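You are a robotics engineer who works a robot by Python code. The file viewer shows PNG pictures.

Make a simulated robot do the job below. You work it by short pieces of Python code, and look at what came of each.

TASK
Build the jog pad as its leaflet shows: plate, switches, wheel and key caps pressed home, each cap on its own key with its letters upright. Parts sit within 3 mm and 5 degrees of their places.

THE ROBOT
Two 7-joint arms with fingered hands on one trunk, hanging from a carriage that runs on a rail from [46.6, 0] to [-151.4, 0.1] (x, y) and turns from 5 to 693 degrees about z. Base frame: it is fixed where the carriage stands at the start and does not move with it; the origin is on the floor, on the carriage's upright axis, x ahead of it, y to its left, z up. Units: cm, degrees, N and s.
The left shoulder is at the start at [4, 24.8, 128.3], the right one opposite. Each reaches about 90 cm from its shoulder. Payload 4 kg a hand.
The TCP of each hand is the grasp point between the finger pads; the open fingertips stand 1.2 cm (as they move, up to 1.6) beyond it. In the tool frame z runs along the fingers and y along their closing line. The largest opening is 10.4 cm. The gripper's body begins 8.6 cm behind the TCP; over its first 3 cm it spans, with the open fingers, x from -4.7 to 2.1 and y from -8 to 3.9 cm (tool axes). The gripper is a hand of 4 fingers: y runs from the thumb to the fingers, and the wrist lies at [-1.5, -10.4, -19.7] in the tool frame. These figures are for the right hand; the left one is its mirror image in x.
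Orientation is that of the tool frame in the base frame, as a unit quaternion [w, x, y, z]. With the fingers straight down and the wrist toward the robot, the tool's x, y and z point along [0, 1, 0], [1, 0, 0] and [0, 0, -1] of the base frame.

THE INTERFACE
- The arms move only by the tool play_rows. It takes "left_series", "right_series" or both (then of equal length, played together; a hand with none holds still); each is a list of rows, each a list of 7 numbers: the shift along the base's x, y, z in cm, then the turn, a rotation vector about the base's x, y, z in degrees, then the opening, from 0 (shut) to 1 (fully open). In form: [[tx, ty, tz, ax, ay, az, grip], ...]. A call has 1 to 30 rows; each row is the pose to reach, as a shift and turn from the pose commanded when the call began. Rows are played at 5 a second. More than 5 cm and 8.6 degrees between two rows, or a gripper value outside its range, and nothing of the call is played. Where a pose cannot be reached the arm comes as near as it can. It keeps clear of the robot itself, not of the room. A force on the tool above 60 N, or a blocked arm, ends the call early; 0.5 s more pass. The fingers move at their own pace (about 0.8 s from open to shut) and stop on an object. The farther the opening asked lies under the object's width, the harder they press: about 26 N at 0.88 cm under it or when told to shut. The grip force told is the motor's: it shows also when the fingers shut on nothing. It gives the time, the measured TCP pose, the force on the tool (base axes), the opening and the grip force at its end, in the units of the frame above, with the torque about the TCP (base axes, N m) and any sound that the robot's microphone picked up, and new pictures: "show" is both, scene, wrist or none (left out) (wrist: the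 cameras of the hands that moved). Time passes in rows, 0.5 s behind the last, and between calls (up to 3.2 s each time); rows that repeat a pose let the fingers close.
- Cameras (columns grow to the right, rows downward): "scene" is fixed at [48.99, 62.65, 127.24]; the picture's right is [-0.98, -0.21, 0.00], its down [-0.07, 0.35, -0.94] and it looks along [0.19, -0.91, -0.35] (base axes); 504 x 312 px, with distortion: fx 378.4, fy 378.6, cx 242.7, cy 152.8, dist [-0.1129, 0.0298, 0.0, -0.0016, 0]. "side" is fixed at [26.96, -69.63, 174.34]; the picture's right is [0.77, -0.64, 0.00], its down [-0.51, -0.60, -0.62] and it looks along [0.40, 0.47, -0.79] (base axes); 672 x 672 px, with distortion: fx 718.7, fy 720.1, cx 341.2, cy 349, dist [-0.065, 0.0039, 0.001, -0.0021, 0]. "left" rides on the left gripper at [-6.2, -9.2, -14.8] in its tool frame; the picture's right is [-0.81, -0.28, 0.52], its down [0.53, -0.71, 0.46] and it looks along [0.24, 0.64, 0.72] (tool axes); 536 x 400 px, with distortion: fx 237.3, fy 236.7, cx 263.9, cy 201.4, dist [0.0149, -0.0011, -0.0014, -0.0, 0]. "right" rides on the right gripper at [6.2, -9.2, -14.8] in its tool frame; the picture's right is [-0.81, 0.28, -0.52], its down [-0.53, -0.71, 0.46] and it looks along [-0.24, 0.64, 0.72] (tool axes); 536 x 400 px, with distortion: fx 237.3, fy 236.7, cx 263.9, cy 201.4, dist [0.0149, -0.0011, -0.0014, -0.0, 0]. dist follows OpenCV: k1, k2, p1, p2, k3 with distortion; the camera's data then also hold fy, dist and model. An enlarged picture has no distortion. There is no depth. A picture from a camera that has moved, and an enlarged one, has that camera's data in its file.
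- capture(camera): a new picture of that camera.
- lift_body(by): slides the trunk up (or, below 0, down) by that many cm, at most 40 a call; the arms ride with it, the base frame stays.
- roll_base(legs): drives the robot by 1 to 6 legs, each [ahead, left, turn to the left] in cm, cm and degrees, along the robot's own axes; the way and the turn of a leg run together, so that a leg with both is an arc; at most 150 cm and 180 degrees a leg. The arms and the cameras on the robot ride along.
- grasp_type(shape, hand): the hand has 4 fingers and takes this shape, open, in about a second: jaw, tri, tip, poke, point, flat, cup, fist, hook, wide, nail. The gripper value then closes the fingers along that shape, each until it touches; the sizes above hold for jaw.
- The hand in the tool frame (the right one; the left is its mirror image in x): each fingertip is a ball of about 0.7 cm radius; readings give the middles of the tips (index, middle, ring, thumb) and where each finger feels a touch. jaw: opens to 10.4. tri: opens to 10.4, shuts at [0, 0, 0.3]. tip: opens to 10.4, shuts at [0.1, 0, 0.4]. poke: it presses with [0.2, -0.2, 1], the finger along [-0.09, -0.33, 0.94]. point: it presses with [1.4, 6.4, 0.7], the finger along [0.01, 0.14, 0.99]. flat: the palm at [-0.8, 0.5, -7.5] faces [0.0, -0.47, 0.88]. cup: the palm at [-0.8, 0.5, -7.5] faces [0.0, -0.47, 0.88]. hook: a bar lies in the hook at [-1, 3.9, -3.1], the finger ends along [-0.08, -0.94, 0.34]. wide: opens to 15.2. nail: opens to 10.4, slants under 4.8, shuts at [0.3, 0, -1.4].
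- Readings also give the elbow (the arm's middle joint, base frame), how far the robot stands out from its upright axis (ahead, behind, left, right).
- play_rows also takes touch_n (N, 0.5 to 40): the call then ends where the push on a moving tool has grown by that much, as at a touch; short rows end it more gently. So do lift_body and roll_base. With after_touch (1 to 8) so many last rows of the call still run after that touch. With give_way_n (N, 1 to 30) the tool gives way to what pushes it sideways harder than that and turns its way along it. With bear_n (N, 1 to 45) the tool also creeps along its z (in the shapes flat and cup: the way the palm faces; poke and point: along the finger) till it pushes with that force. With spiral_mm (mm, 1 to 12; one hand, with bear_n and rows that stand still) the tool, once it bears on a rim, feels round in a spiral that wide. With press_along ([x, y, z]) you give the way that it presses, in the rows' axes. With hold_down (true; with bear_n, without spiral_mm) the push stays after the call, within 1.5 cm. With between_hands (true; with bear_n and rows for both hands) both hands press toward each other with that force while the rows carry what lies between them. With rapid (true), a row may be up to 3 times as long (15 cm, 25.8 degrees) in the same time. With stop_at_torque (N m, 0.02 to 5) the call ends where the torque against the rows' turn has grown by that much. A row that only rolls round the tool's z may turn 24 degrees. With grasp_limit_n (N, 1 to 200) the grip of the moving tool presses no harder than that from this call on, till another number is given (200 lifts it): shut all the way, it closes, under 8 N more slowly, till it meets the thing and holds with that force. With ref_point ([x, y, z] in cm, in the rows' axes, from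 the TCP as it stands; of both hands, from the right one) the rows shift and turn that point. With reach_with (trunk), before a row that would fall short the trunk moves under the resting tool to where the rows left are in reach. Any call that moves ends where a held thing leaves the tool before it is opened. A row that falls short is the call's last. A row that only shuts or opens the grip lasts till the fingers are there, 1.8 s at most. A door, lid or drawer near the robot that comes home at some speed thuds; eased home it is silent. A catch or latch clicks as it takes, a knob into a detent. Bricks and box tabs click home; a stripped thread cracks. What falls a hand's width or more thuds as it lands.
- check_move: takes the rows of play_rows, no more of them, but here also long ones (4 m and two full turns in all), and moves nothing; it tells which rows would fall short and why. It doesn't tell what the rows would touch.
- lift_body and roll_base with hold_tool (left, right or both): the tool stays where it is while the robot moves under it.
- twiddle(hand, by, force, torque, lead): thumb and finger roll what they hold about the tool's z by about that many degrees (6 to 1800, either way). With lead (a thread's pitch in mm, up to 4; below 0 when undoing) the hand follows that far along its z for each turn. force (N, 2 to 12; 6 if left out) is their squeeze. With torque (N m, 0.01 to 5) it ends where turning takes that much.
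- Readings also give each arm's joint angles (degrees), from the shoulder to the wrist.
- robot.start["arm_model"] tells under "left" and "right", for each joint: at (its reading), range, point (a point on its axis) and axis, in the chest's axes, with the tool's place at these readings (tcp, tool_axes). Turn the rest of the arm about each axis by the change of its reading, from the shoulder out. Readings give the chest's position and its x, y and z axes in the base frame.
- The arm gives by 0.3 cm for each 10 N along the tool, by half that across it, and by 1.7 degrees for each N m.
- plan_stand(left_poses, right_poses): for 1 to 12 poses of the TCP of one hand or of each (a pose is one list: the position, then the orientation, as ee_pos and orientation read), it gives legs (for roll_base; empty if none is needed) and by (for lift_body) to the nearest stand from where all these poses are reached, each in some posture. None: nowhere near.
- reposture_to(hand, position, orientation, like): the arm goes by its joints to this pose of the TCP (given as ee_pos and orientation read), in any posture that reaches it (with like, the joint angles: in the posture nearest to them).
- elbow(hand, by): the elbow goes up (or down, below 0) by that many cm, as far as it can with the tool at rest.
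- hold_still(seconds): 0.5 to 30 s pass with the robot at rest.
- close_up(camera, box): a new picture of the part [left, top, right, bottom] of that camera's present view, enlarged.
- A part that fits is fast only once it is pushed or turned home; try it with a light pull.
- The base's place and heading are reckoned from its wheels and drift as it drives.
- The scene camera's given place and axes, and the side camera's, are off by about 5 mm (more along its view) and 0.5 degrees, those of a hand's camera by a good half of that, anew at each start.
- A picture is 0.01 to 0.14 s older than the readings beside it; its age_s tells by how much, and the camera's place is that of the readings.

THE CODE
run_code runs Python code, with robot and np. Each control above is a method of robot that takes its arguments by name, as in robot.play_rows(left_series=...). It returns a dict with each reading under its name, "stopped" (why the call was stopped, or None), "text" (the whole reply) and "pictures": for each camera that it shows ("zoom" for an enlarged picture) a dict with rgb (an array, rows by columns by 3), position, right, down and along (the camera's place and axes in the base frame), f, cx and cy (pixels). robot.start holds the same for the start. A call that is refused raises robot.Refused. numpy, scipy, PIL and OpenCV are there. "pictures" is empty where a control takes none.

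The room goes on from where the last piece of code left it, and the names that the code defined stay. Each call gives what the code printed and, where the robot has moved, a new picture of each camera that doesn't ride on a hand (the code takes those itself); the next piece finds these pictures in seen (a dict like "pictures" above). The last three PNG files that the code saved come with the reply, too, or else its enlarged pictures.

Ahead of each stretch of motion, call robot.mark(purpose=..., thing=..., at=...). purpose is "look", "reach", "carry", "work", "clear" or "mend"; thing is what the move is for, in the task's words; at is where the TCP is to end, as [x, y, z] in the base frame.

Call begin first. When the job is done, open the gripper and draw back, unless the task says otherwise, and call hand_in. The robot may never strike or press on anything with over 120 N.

Request:
begin()

```text
The code runs in /workdir/runs/start0.
time: 0.0
left_ee_pos: [48.94, -0.53, 108.99]
left_orientation: [0.0, 0.707, 0.707, 0.0]
left_contact_force: [0.2, -0.4, -0.2]
left_moment: [-0.03, -0.03, 0.01]
left_width: 10.34
left_gripper_force: 0.2
left_shape: jaw
left_fingertips: [[-0.56, 5.84, 0.29], [1.1, 5.88, 0.43], [2.84, 6.03, -0.05], [0.03, -5.95, 0.19]]
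left_joint angles: [34.8, -3.5, -38.2, 114.5, -4.6, -114.8, 36.2]
left_elbow: [24.54, 20.82, 102.8]
right_ee_pos: [44.91, -38.35, 119.09]
right_orientation: [0.0, 0.707, 0.708, 0.0]
right_contact_force: [-0.4, 0.1, -0.9]
right_moment: [-0.02, 0.02, 0.0]
right_width: 10.37
right_gripper_force: 0.1
right_shape: jaw
right_fingertips: [[0.64, 5.8, 0.32], [-1.16, 5.9, 0.4], [-2.74, 5.86, -0.02], [0.0, -5.87, 0.17]]
right_joint angles: [13.1, 131.5, -13.2, 127.5, 104.3, -36.3, 34.5]
right_elbow: [2.3, -49.57, 149.13]
trunk travel left (down, up): [-40.5, 35.8]
robot x, y, heading: [0.21, -0.3, -0.2]
stands out: [56.5, 9.4, 31.3, 57.6]
chest position: [0.07, -0.0, 128.3]
chest axes: [[1.0, 0.0, 0.0], [0.0, 1.0, 0.0], [0.0, 0.0, 1.0]]
at 0 s; pictures: scene, side
```

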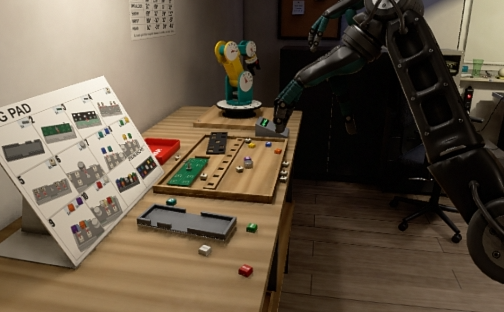

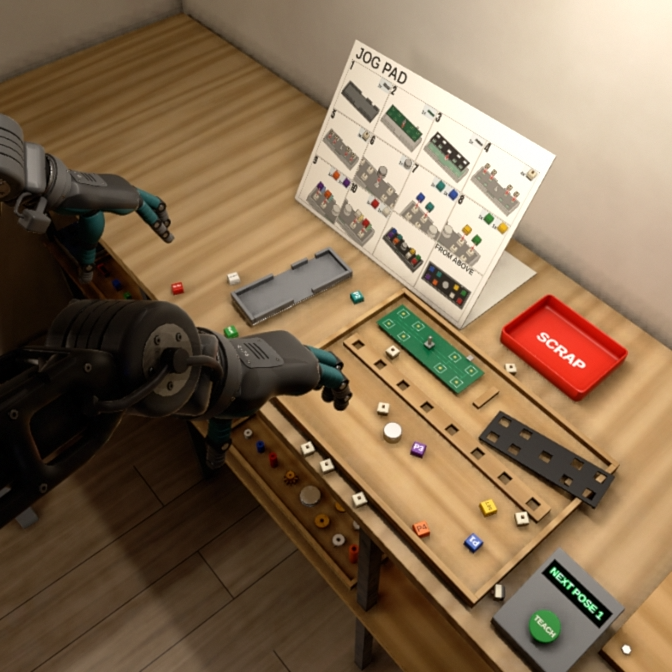

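```python
import numpy as np, cv2
from PIL import Image
print(robot.start.keys())
print({k:(v if k!='rgb' else v.shape) for k,v in robot.start['pictures']['side'].items()})
print({k:(v if k!='rgb' else v.shape) for k,v in robot.start['pictures']['scene'].items()})
print(robot.start['arm_model'])
def zoom(cam,box,name):
    r=robot.close_up(camera=cam,box=box)
    p=r['pictures']['zoom']
    Image.fromarray(p['rgb']).save(name+'.png')
    return p
z=zoom('side',[290,30,570,330],'a')
print({k:(v if k!='rgb' else v.shape) for k,v in z.items()})
z=zoom('scene',[0,70,170,270],'b')
```

```text
dict_keys(['stopped', 'text', 'time', 'left_ee_pos', 'left_orientation', 'left_contact_force', 'left_moment', 'left_width', 'left_gripper_force', 'left_shape', 'left_fingertips', 'left_joint angles', 'left_elbow', 'right_ee_pos', 'right_orientation', 'right_contact_force', 'right_moment', 'right_width', 'right_gripper_force', 'right_shape', 'right_fingertips', 'right_joint angles', 'right_elbow', 'trunk travel left (down, up)', 'robot x, y, heading', 'stands out', 'chest position', 'chest axes', 'pictures', 'arm_model'])
{'position': array([ 26.96, -69.63, 174.34]), 'right': array([ 0.7664, -0.6423,  0.    ]), 'down': array([-0.5063, -0.6041, -0.6154]), 'along': array([ 0.3953,  0.4717, -0.7882]), 'f': 718.7, 'cx': 341.2, 'cy': 349.0, 'fy': 720.1, 'dist': array([-0.065 ,  0.0039,  0.001 , -0.0021,  0.    ]), 'model': 'radial', 'age_s': 0.051, 'rgb': (672, 672, 3)}
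{'position': array([ 48.99,  62.65, 127.24]), 'right': array([-0.9781, -0.2081,  0.    ]), 'down': array([-0.0736,  0.3461, -0.9353]), 'along': array([ 0.1946, -0.9148, -0.3538]), 'f': 378.4, 'cx': 242.7, 'cy': 152.8, 'fy': 378.6, 'dist': array([-0.1129,  0.0298,  0.    , -0.0016,  0.    ]), 'model': 'radial', 'age_s': 0.039, 'rgb': (312, 504, 3)}
{'left': {'at': [34.77, -3.54, -38.18, 114.47, -4.59, -114.84, 36.2], 'range': [[-66.0, 170.0], [-23.0, 147.0], [-147.0, 147.0], [2.0, 144.0], [-164.0, 164.0], [-115.0, 115.0], [-172.0, 172.0]], 'point': [[4.0, 17.65, 0.0], [4.0, 24.83, 0.0], [9.54, 24.23, -7.98], [24.39, 20.93, -25.13], [30.51, 13.94, -18.08], [38.45, 1.13, 0.47], [41.76, 1.13, -3.92]], 'axis': [[0.0, -1.0, 0.0], [0.8215, 0.0, 0.5702], [-0.5691, 0.0618, 0.8199], [-0.5355, -0.7846, -0.3126], [-0.3323, 0.536, -0.7761], [-0.4716, -0.807, -0.3554], [-0.6017, -0.0001, 0.7987]], 'slides': [False, False, False, False, False, False, False], 'tcp': [48.9, -0.37, -19.26], 'tool_axes': [[-0.0001, 1.0, 0.0001], [1.0, 0.0001, -0.0001], [-0.0001, 0.0001, -1.0]]}, 'right': {'at': [13.11, 131.54, -13.15, 127.5, 104.29, -36.33, 34.53], 'range': [[-66.0, 170.0], [-23.0, 147.0], [-147.0, 147.0], [2.0, 144.0], [-164.0, 164.0], [-115.0, 115.0], [-172.0, 172.0]], 'point': [[4.0, -17.65, 0.0], [4.0, -24.83, 0.0], [2.54, -32.11, 6.29], [2.16, -49.58, 21.13], [13.48, -47.91, 18.87], [34.38, -39.88, 10.52], [37.69, -39.88, 6.13]], 'axis': [[0.0, -1.0, 0.0], [-0.974, 0.0, -0.2268], [-0.1504, -0.7485, 0.6458], [0.0563, 0.6457, 0.7615], [0.8746, 0.3359, -0.3496], [0.4527, -0.8238, 0.341], [0.6019, 0.0002, -0.7986]], 'slides': [False, False, False, False, False, False, False], 'tcp': [44.83, -38.38, -9.21], 'tool_axes': [[-0.0001, 1.0, 0.0002], [1.0, 0.0001, 0.0001], [0.0001, 0.0002, -1.0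]]}}
{'position': array([ 26.96, -69.63, 174.34]), 'right': array([ 0.7664, -0.6423,  0.    ]), 'down': array([-0.5063, -0.6041, -0.6154]), 'along': array([ 0.3953,  0.4717, -0.7882]), 'f': 1574.0, 'cx': 135.7, 'cy': 713.5, 'age_s': 0.051, 'rgb': (672, 672, 3)}
at 0 s; pictures: a.png, b.png
```

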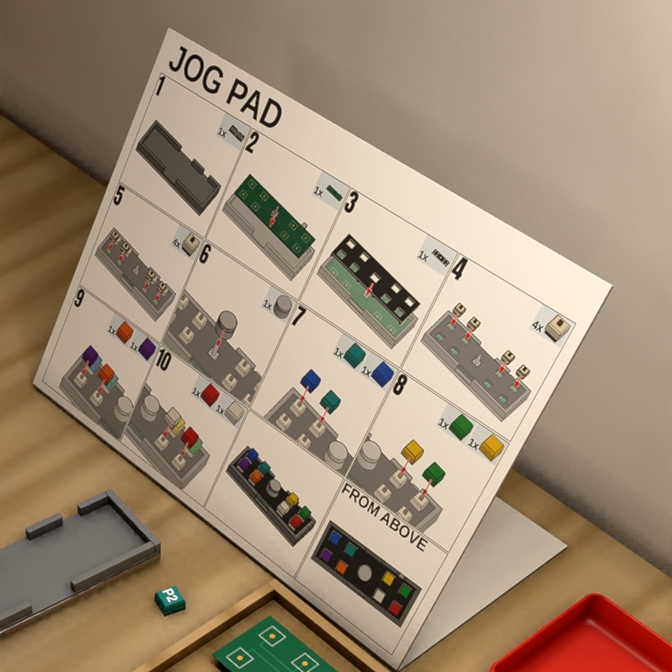

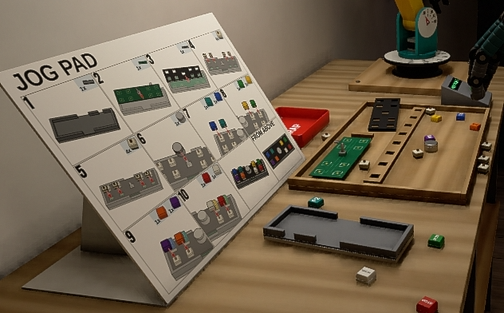

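```python
def ray(p,u,v):
    # pixel -> ray in base
    if 'dist' in p:
        K=np.array([[p['f'],0,p['cx']],[0,p.get('fy',p['f']),p['cy']],[0,0,1.]])
        x,y=cv2.undistortPoints(np.array([[[u,v]]],float),K,np.array(p['dist'],float)).ravel()
    else:
        x=(u-p['cx'])/p['f'];y=(v-p['cy'])/p['f']
    d=np.array(p['along'])+x*np.array(p['right'])+y*np.array(p['down'])
    return np.array(p['position'],float),d/np.linalg.norm(d)
def onz(p,u,v,z):
    o,d=ray(p,u,v); return o+d*(z-o[2])/d[2]
def proj(p,P):
    P=np.atleast_2d(np.array(P,float))-np.array(p['position'])
    X=np.stack([P@p['right'],P@p['down'],P@p['along']],1)
    x=X[:,0]/X[:,2];y=X[:,1]/X[:,2]
    if 'dist' in p:
        k1,k2,p1,p2,k3=p['dist'];r2=x*x+y*y
        rad=1+k1*r2+k2*r2*r2+k3*r2**3
        x,y=x*rad+2*p1*x*y+p2*(r2+2*x*x),y*rad+p1*(r2+2*y*y)+2*p2*x*y
    return np.stack([p['f']*x+p['cx'],p.get('fy',p['f'])*y+p['cy']],1)
def tri(*obs):
    A=np.zeros((3,3));b=np.zeros(3);R=[]
    for p,u,v in obs:
        o,d=ray(p,u,v);M=np.eye(3)-np.outer(d,d);A+=M;b+=M@o;R.append((o,M))
    X=np.linalg.solve(A,b)
    return X,[round(float(np.linalg.norm(M@(X-o))),2) for o,M in R]
def cz(cam,box):
    return robot.close_up(camera=cam,box=[int(b) for b in box])['pictures']['zoom']
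def save(a,name): Image.fromarray(a).save(name+'.png')
S0=robot.start['pictures']['side'];C0=robot.start['pictures']['scene']
zs=cz('side',[290,30,570,330])
cor=np.array([[168,29],[612,287],[398,668],[33,385]],float)
# 3D corners direction; rectify by homography into mosaic built from 6x zooms
Wd,Hd=2000,1500
H=cv2.getPerspectiveTransform(np.float32([[0,0],[Wd,0],[Wd,Hd],[0,Hd]]),np.float32(cor))
gx,gy=np.meshgrid(np.arange(Wd),np.arange(Hd))
q=H@np.stack([gx.ravel(),gy.ravel(),np.ones(gx.size)]);q=q[:2]/q[2]
xn=(q[0]-zs['cx'])/zs['f'];yn=(q[1]-zs['cy'])/zs['f']
out=np.zeros((Hd,Wd,3),np.uint8)
for x0 in (290,375,460):
  for y0 in (30,125,220):
    z=cz('side',[x0,y0,x0+112,y0+112])
    mx=(xn*z['f']+z['cx']).reshape(Hd,Wd).astype(np.float32);my=(yn*z['f']+z['cy']).reshape(Hd,Wd).astype(np.float32)
    im=cv2.remap(z['rgb'],mx,my,cv2.INTER_CUBIC)
    m=(mx>2)&(mx<669)&(my>2)&(my<669)
    out[m]=im[m]
save(out[:800,:1000],'a');save(out[:800,1000:],'b');save(out[750:,:],'c')
leaf=out
```

```text
at 0 s; pictures: a.png, b.png, c.png
```

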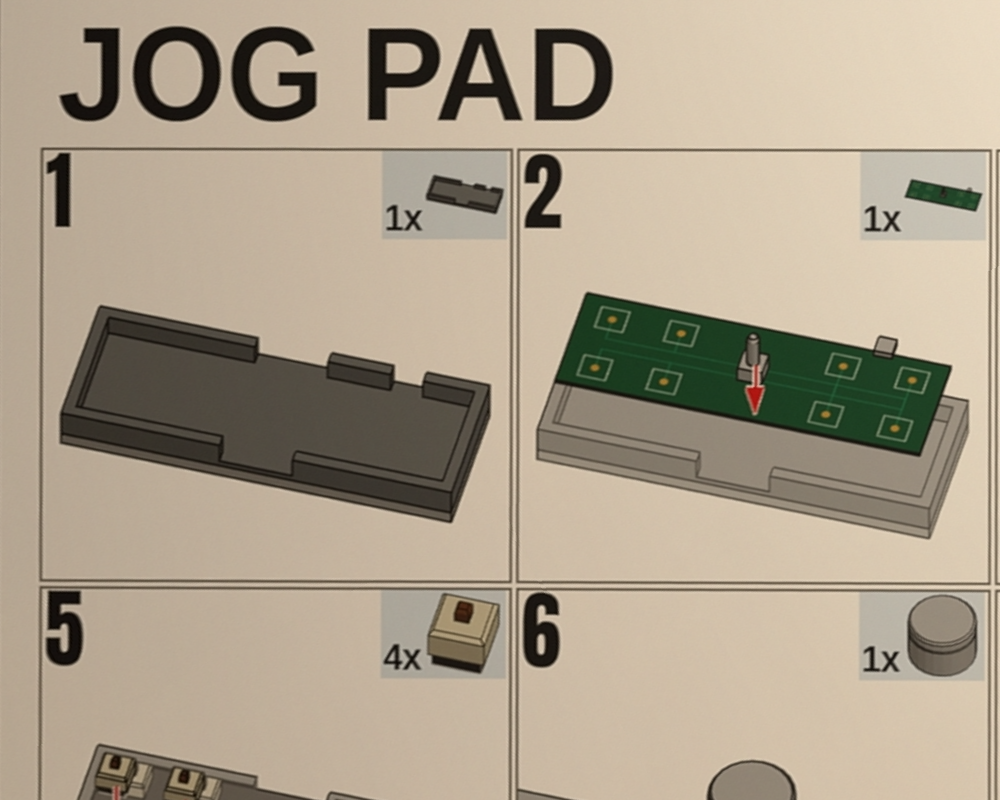

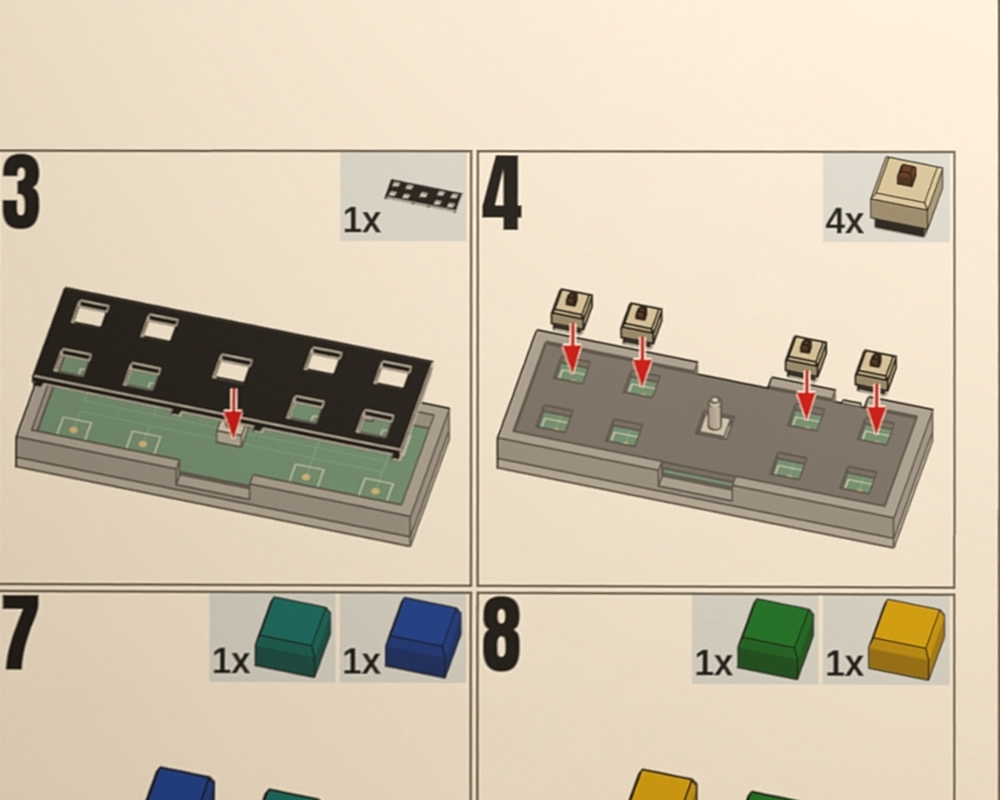

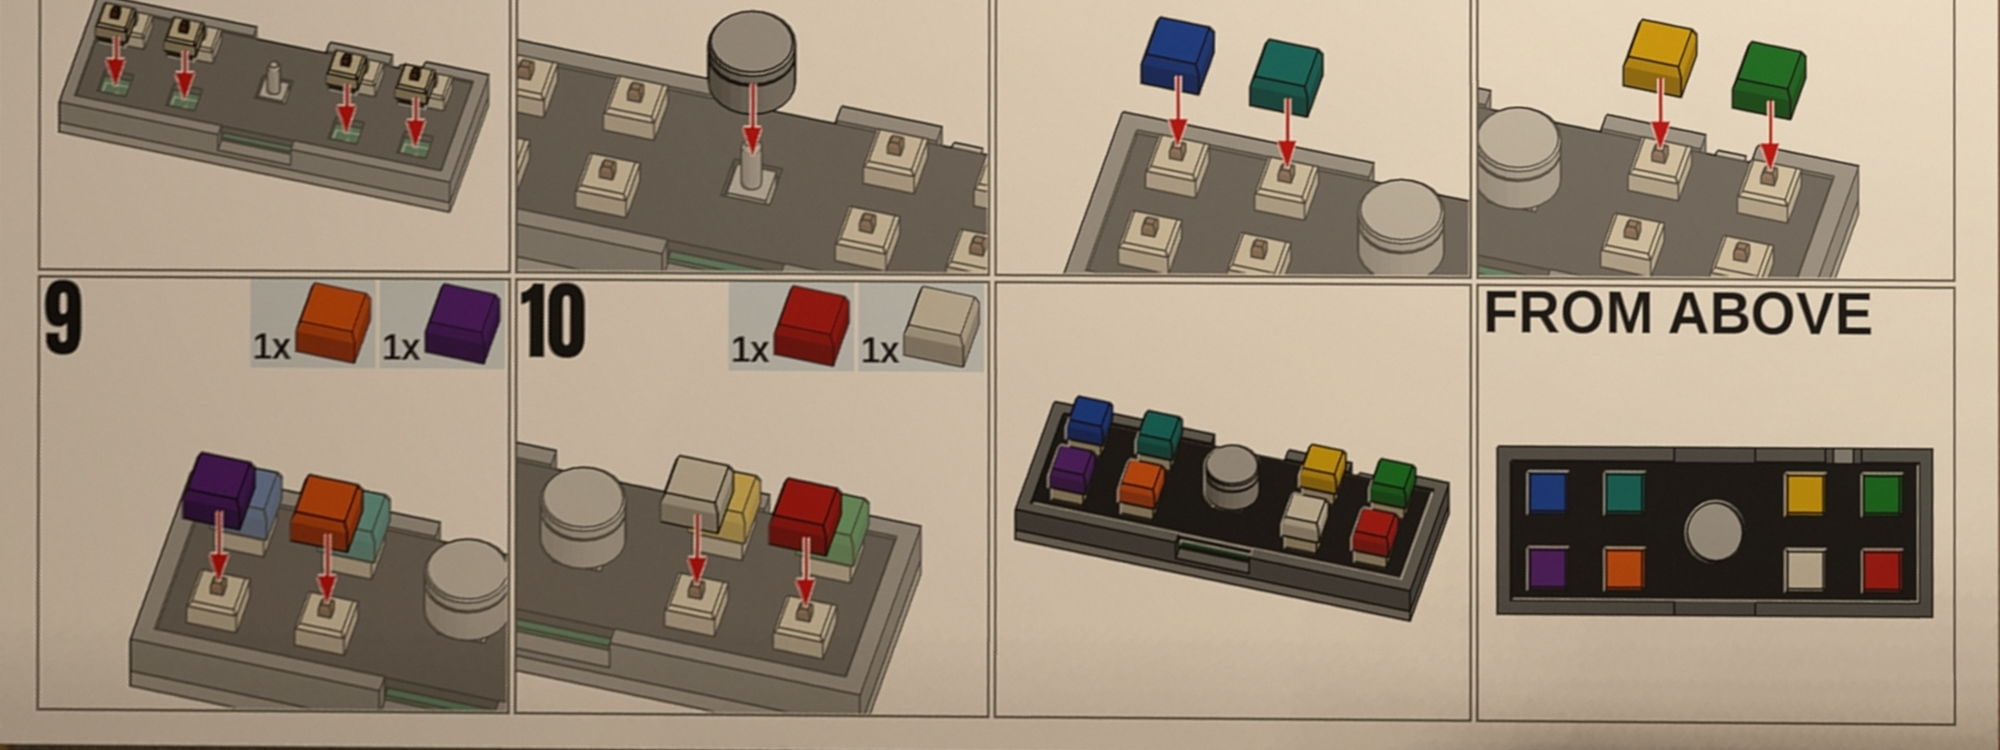

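```python
za=cz('side',[160,220,380,440]);save(za['rgb'],'a')
zb=cz('side',[330,280,550,500]);save(zb['rgb'],'b')
zc=cz('side',[400,390,660,650]);save(zc['rgb'],'c')
```

```text
at 0 s; pictures: a.png, b.png, c.png
```

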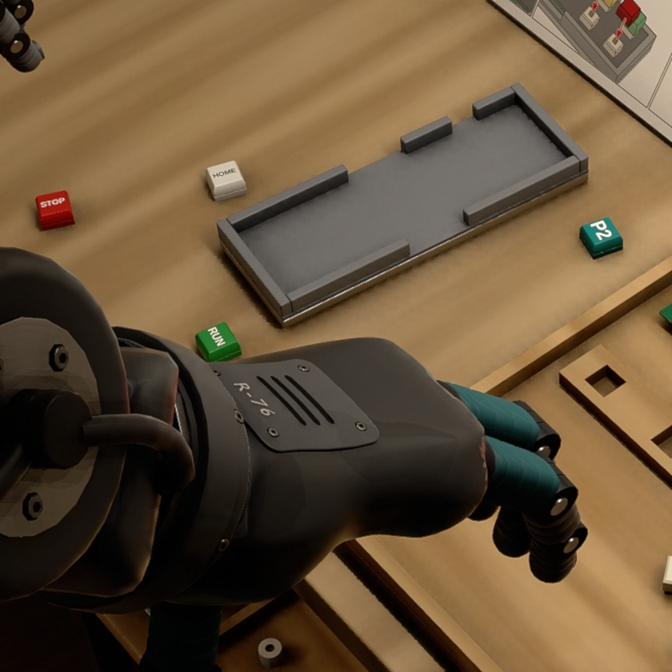

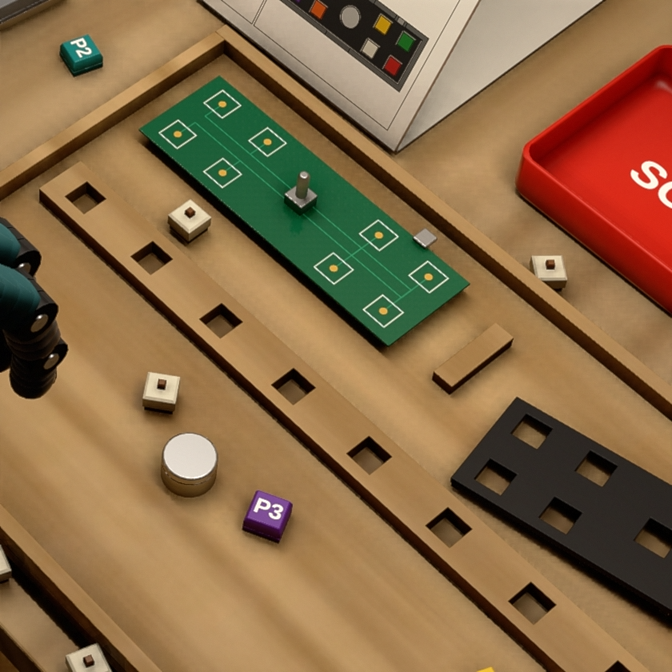

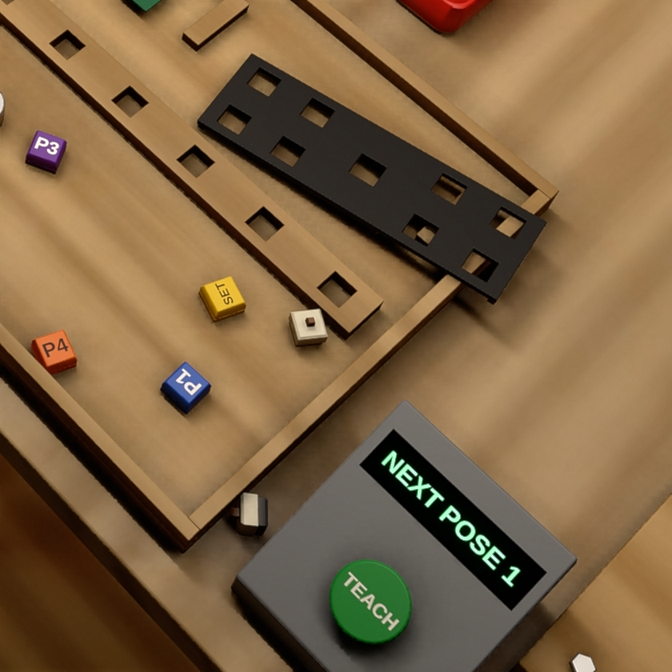

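```python
zd=cz('scene',[130,110,310,222]);save(cv2.resize(zd['rgb'],None,fx=2,fy=2,interpolation=cv2.INTER_CUBIC),'a')
L0=robot.capture(camera='left')['pictures']['left'];save(cv2.resize(L0['rgb'],None,fx=2,fy=2,interpolation=cv2.INTER_CUBIC),'b')
R0=robot.capture(camera='right')['pictures']['right'];save(cv2.resize(R0['rgb'],None,fx=2,fy=2,interpolation=cv2.INTER_CUBIC),'c')
print({k:v for k,v in L0.items() if k!='rgb'})
print({k:v for k,v in R0.items() if k!='rgb'})
```

```text
{'position': array([ 39.65,  -6.69, 123.73]), 'right': array([-0.2741, -0.8104, -0.5178]), 'down': array([-0.7141,  0.5321, -0.455 ]), 'along': array([ 0.6443,  0.245 , -0.7245]), 'f': 237.3, 'cx': 263.9, 'cy': 201.4, 'fy': 236.7, 'dist': array([ 0.0149, -0.0011, -0.0014, -0.    ,  0.    ]), 'model': 'radial', 'age_s': 0.04}
{'position': array([ 35.79, -31.99, 133.94]), 'right': array([ 0.2748, -0.8101,  0.5178]), 'down': array([-0.7127, -0.5332, -0.4559]), 'along': array([ 0.6454, -0.2438, -0.7239]), 'f': 237.3, 'cx': 263.9, 'cy': 201.4, 'fy': 236.7, 'dist': array([ 0.0149, -0.0011, -0.0014, -0.    ,  0.    ]), 'model': 'radial', 'age_s': 0.029}
at 0 s; pictures: a.png, b.png, c.png
```

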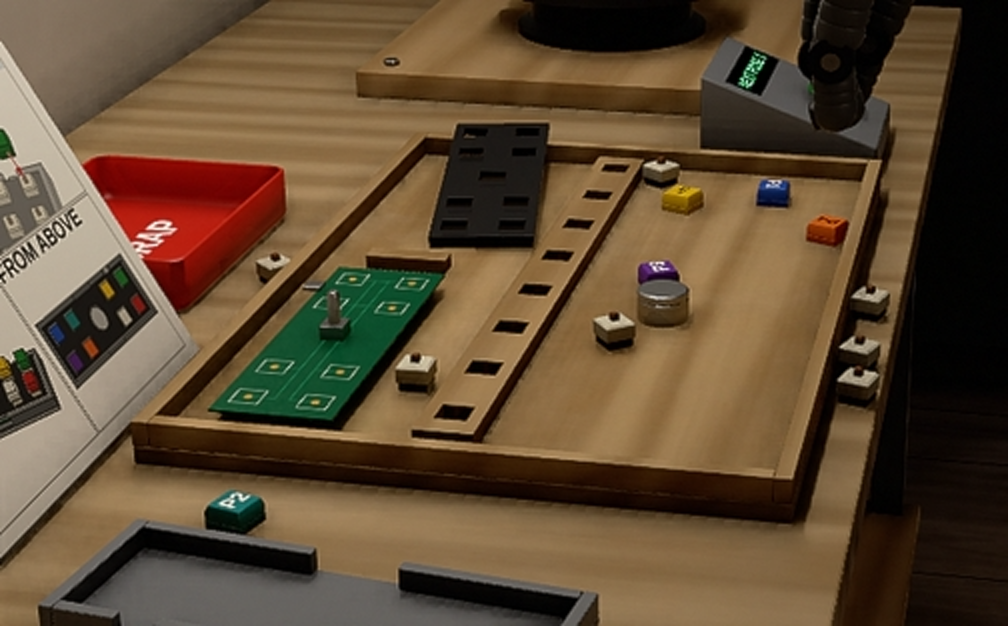

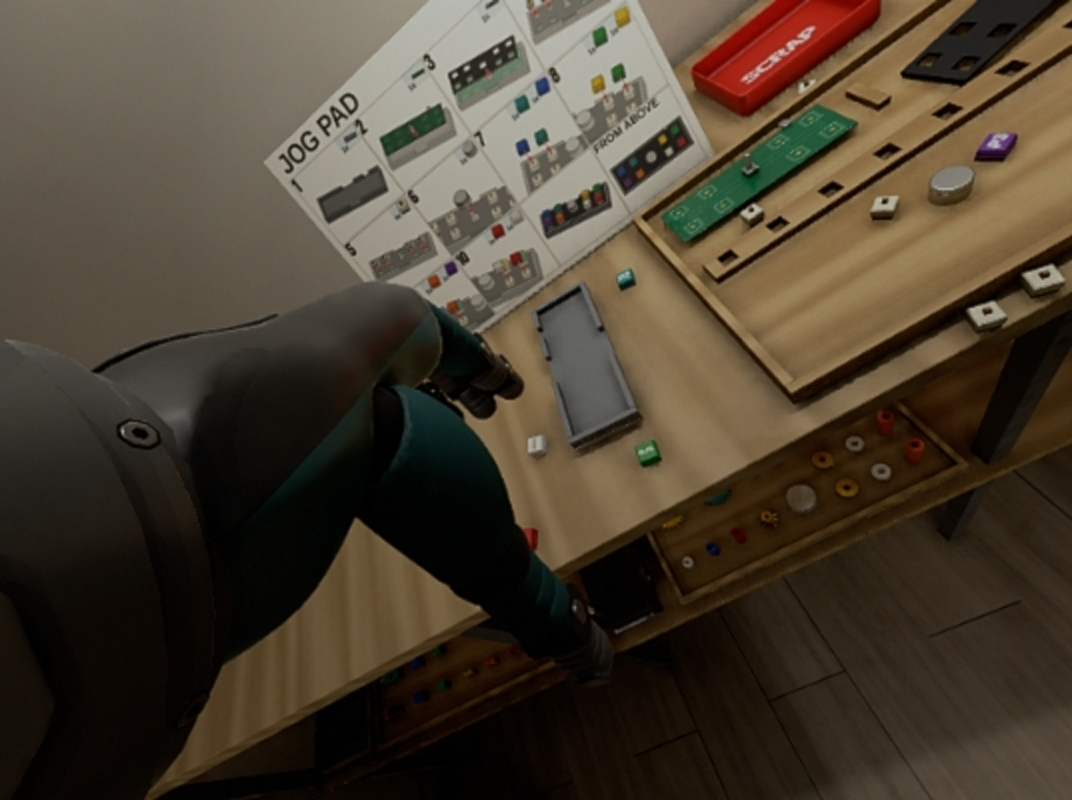

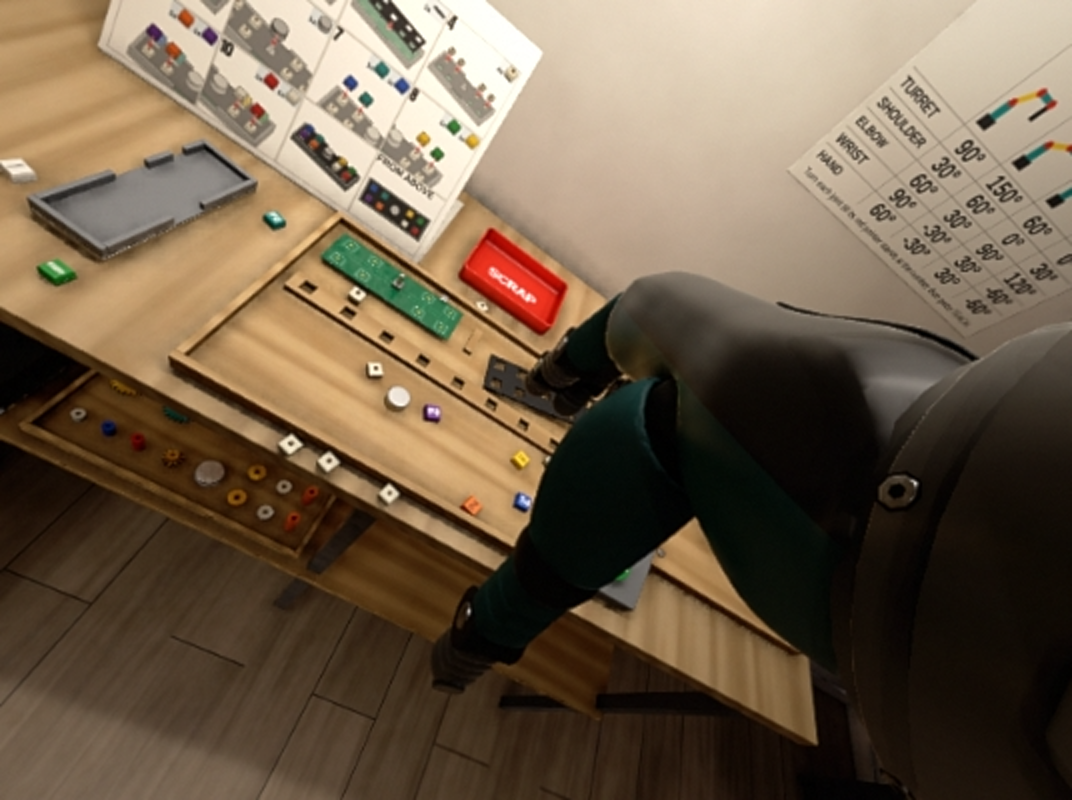

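```python
print('pad far-left', tri((zb,222,104),(zd,247/2,397/2)))
print('pad near-left', tri((zb,177,134),(zd,316/2,402/2)))
print('pad far-right', tri((zb,428,277),(zd,351/2,279/2)))
print('pad near-right', tri((zb,383,311),(zd,412/2,283/2)))
print('shaft top', tri((zb,304,175),(zd,333/2,293/2)))
print('P2', tri((zb,81,50),(zd,235/2,501/2)))
print('P3', tri((zb,268,510),(zd,658/2,266/2)))
print('wheel', tri((zb,189,456),(zd,663/2,288/2)))
print('tray corner near right top', tri((zc,190,539),(zd,880/2,160/2)))
z1=cz('side',[220,235,365,345]);save(z1['rgb'],'a')
z2=cz('scene',[130,190,265,285]);save(cv2.resize(z2['rgb'],None,fx=2,fy=2,interpolation=cv2.INTER_CUBIC),'b')
z3=cz('side',[460,550,560,650]);save(z3['rgb'],'c')
print(z1['rgb'].shape,z2['rgb'].shape,z3['rgb'].shape)
```

```text
pad far-left (array([ 83.63867972, -17.96180511,  86.76171911]), [0.38, 0.38])
pad near-left (array([ 80.3554401 , -18.01337482,  86.820277  ]), [0.38, 0.38])
pad far-right (array([ 83.84779887, -32.89187166,  86.64334194]), [0.41, 0.41])
pad near-right (array([ 80.56751141, -32.945869  ,  86.69279264]), [0.39, 0.39])
shaft top (array([ 82.09870057, -25.43353227,  89.01982493]), [0.35, 0.35])
P2 (array([80.88909783, -9.70164207, 86.03035503]), [0.41, 0.41])
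P3 (array([ 68.42062572, -37.53385365,  86.85096441]), [0.49, 0.49])
wheel (array([ 67.3243317 , -33.27448183,  87.39684674]), [0.47, 0.47])
tray corner near right top (array([ 58.72492774, -57.79777832,  86.76266289]), [0.52, 0.52])
(672, 672, 3) (313, 504, 3) (672, 672, 3)
at 0 s; pictures: a.png, b.png, c.png
```

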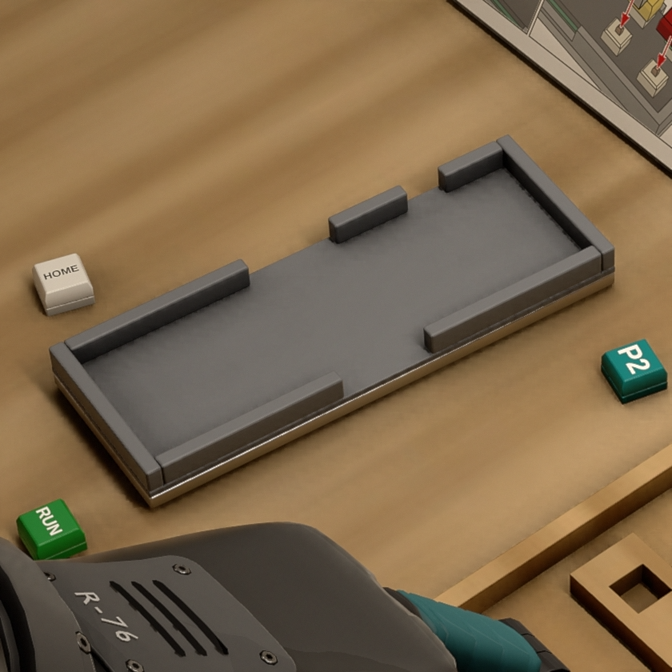

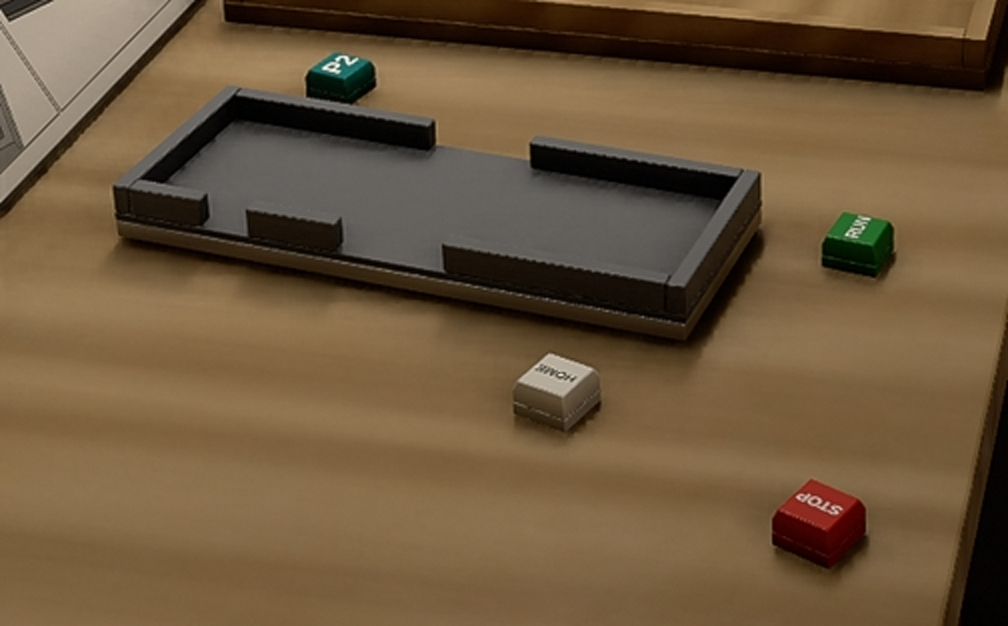

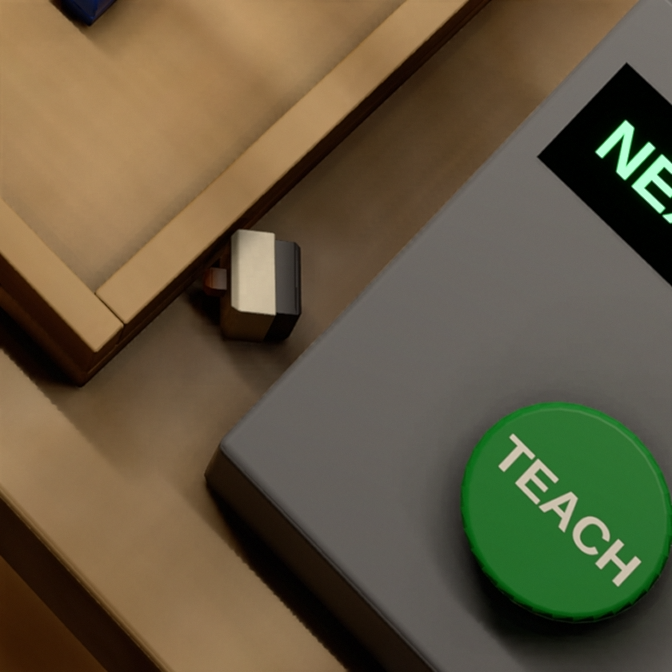

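```python
def zat(cam,p,P,half):
    u,v=proj(p,P)[0]
    H,W=p['rgb'].shape[:2]
    hx=half;hy=half*H/W
    l=min(max(u-hx,0),W-2*hx);t=min(max(v-hy,0),H-2*hy)
    return cz(cam,[round(l),round(t),round(l+2*hx),round(t+2*hy)])
def up(p,k=2): return cv2.resize(p['rgb'],None,fx=k,fy=k,interpolation=cv2.INTER_CUBIC)
Bc=[82.1,-25.4,86.7]
bS=zat('side',S0,Bc,60);bC=zat('scene',C0,Bc,42);bL=zat('left',L0,Bc,56);bR=zat('right',R0,Bc,45)
save(bS['rgb'],'a');save(np.vstack([up(bL),up(bR)]),'b');save(up(bC),'c')
```

```text
at 0 s; pictures: a.png, b.png, c.png
```

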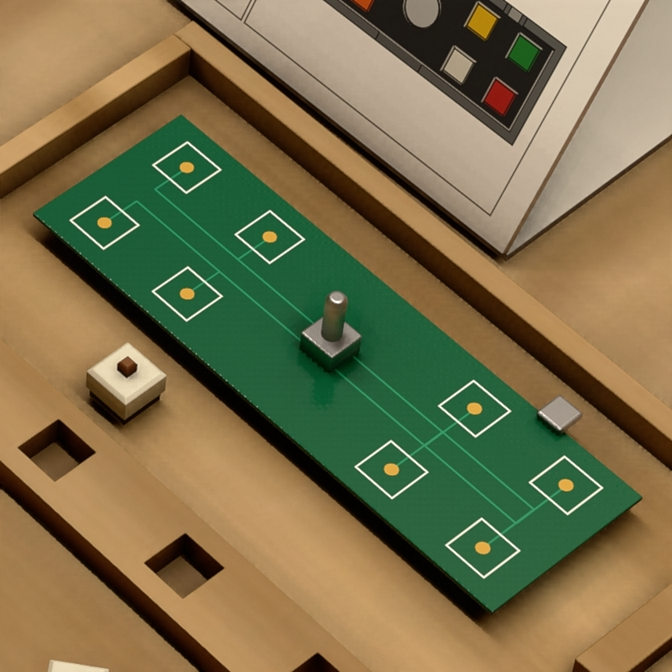

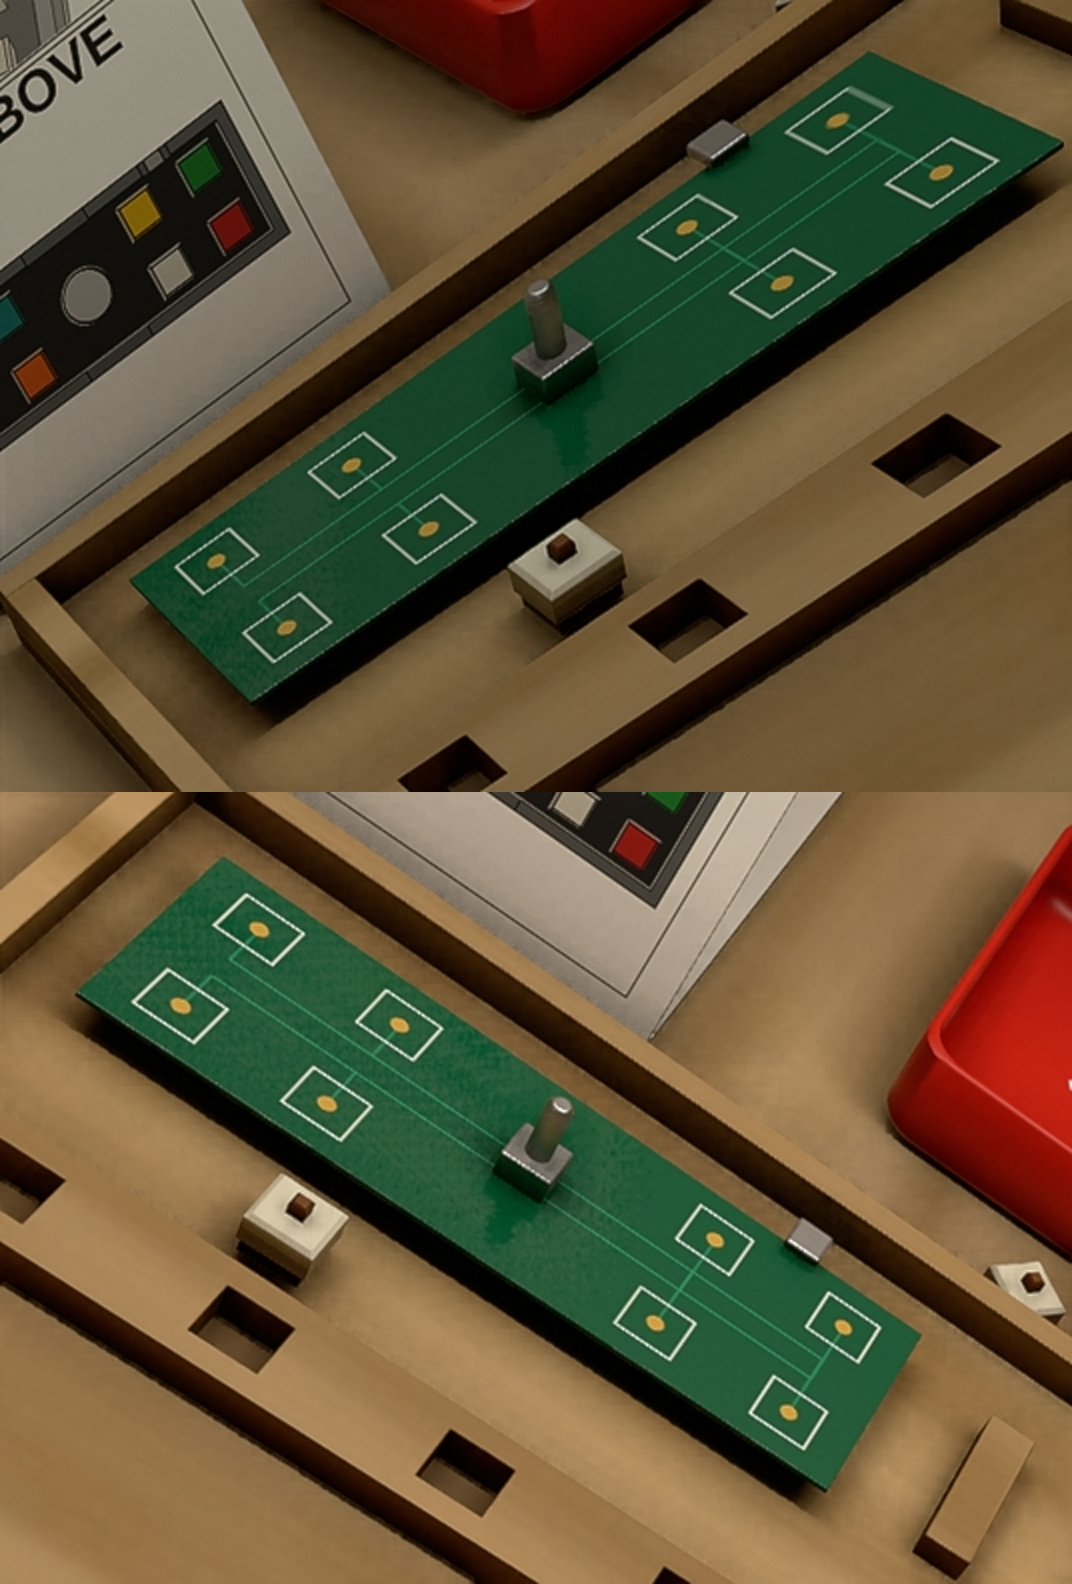

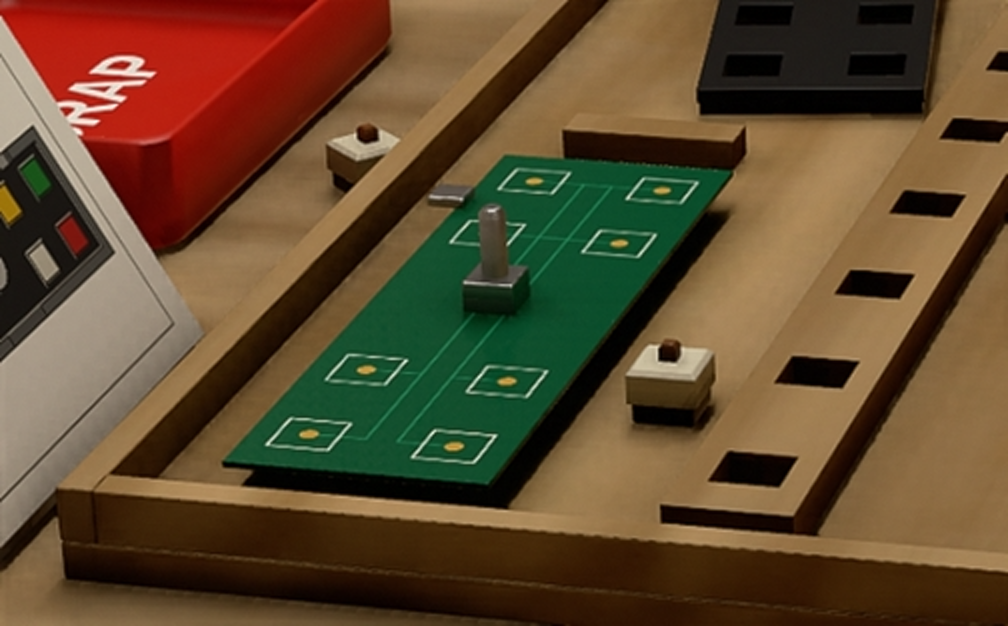

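```python
Kc=[73,-1,86]
kS=z1;kC=z2;kL=zat('left',L0,Kc,75);kR=zat('right',R0,Kc,75)
save(np.vstack([up(kL),up(kR)]),'a')
Nc=[60,-31,86]
nS=zat('side',S0,Nc,62);nC=zat('scene',C0,Nc,42);nL=zat('left',L0,[60,-28,86],95);nR=zat('right',R0,Nc,65)
save(np.vstack([up(nL),up(nR)]),'b')
im=np.zeros((672+626,1008,3),np.uint8);im[:672,:672]=nS['rgb'];t=up(nC);im[672:672+t.shape[0],:t.shape[1]]=t[:626]
save(im,'c');print(kL['rgb'].shape,kR['rgb'].shape,nL['rgb'].shape,nR['rgb'].shape,bL['rgb'].shape,bR['rgb'].shape)
```

```text
(396, 536, 3) (396, 536, 3) (396, 536, 3) (396, 536, 3) (396, 536, 3) (396, 536, 3)
at 0 s; pictures: a.png, b.png, c.png
```

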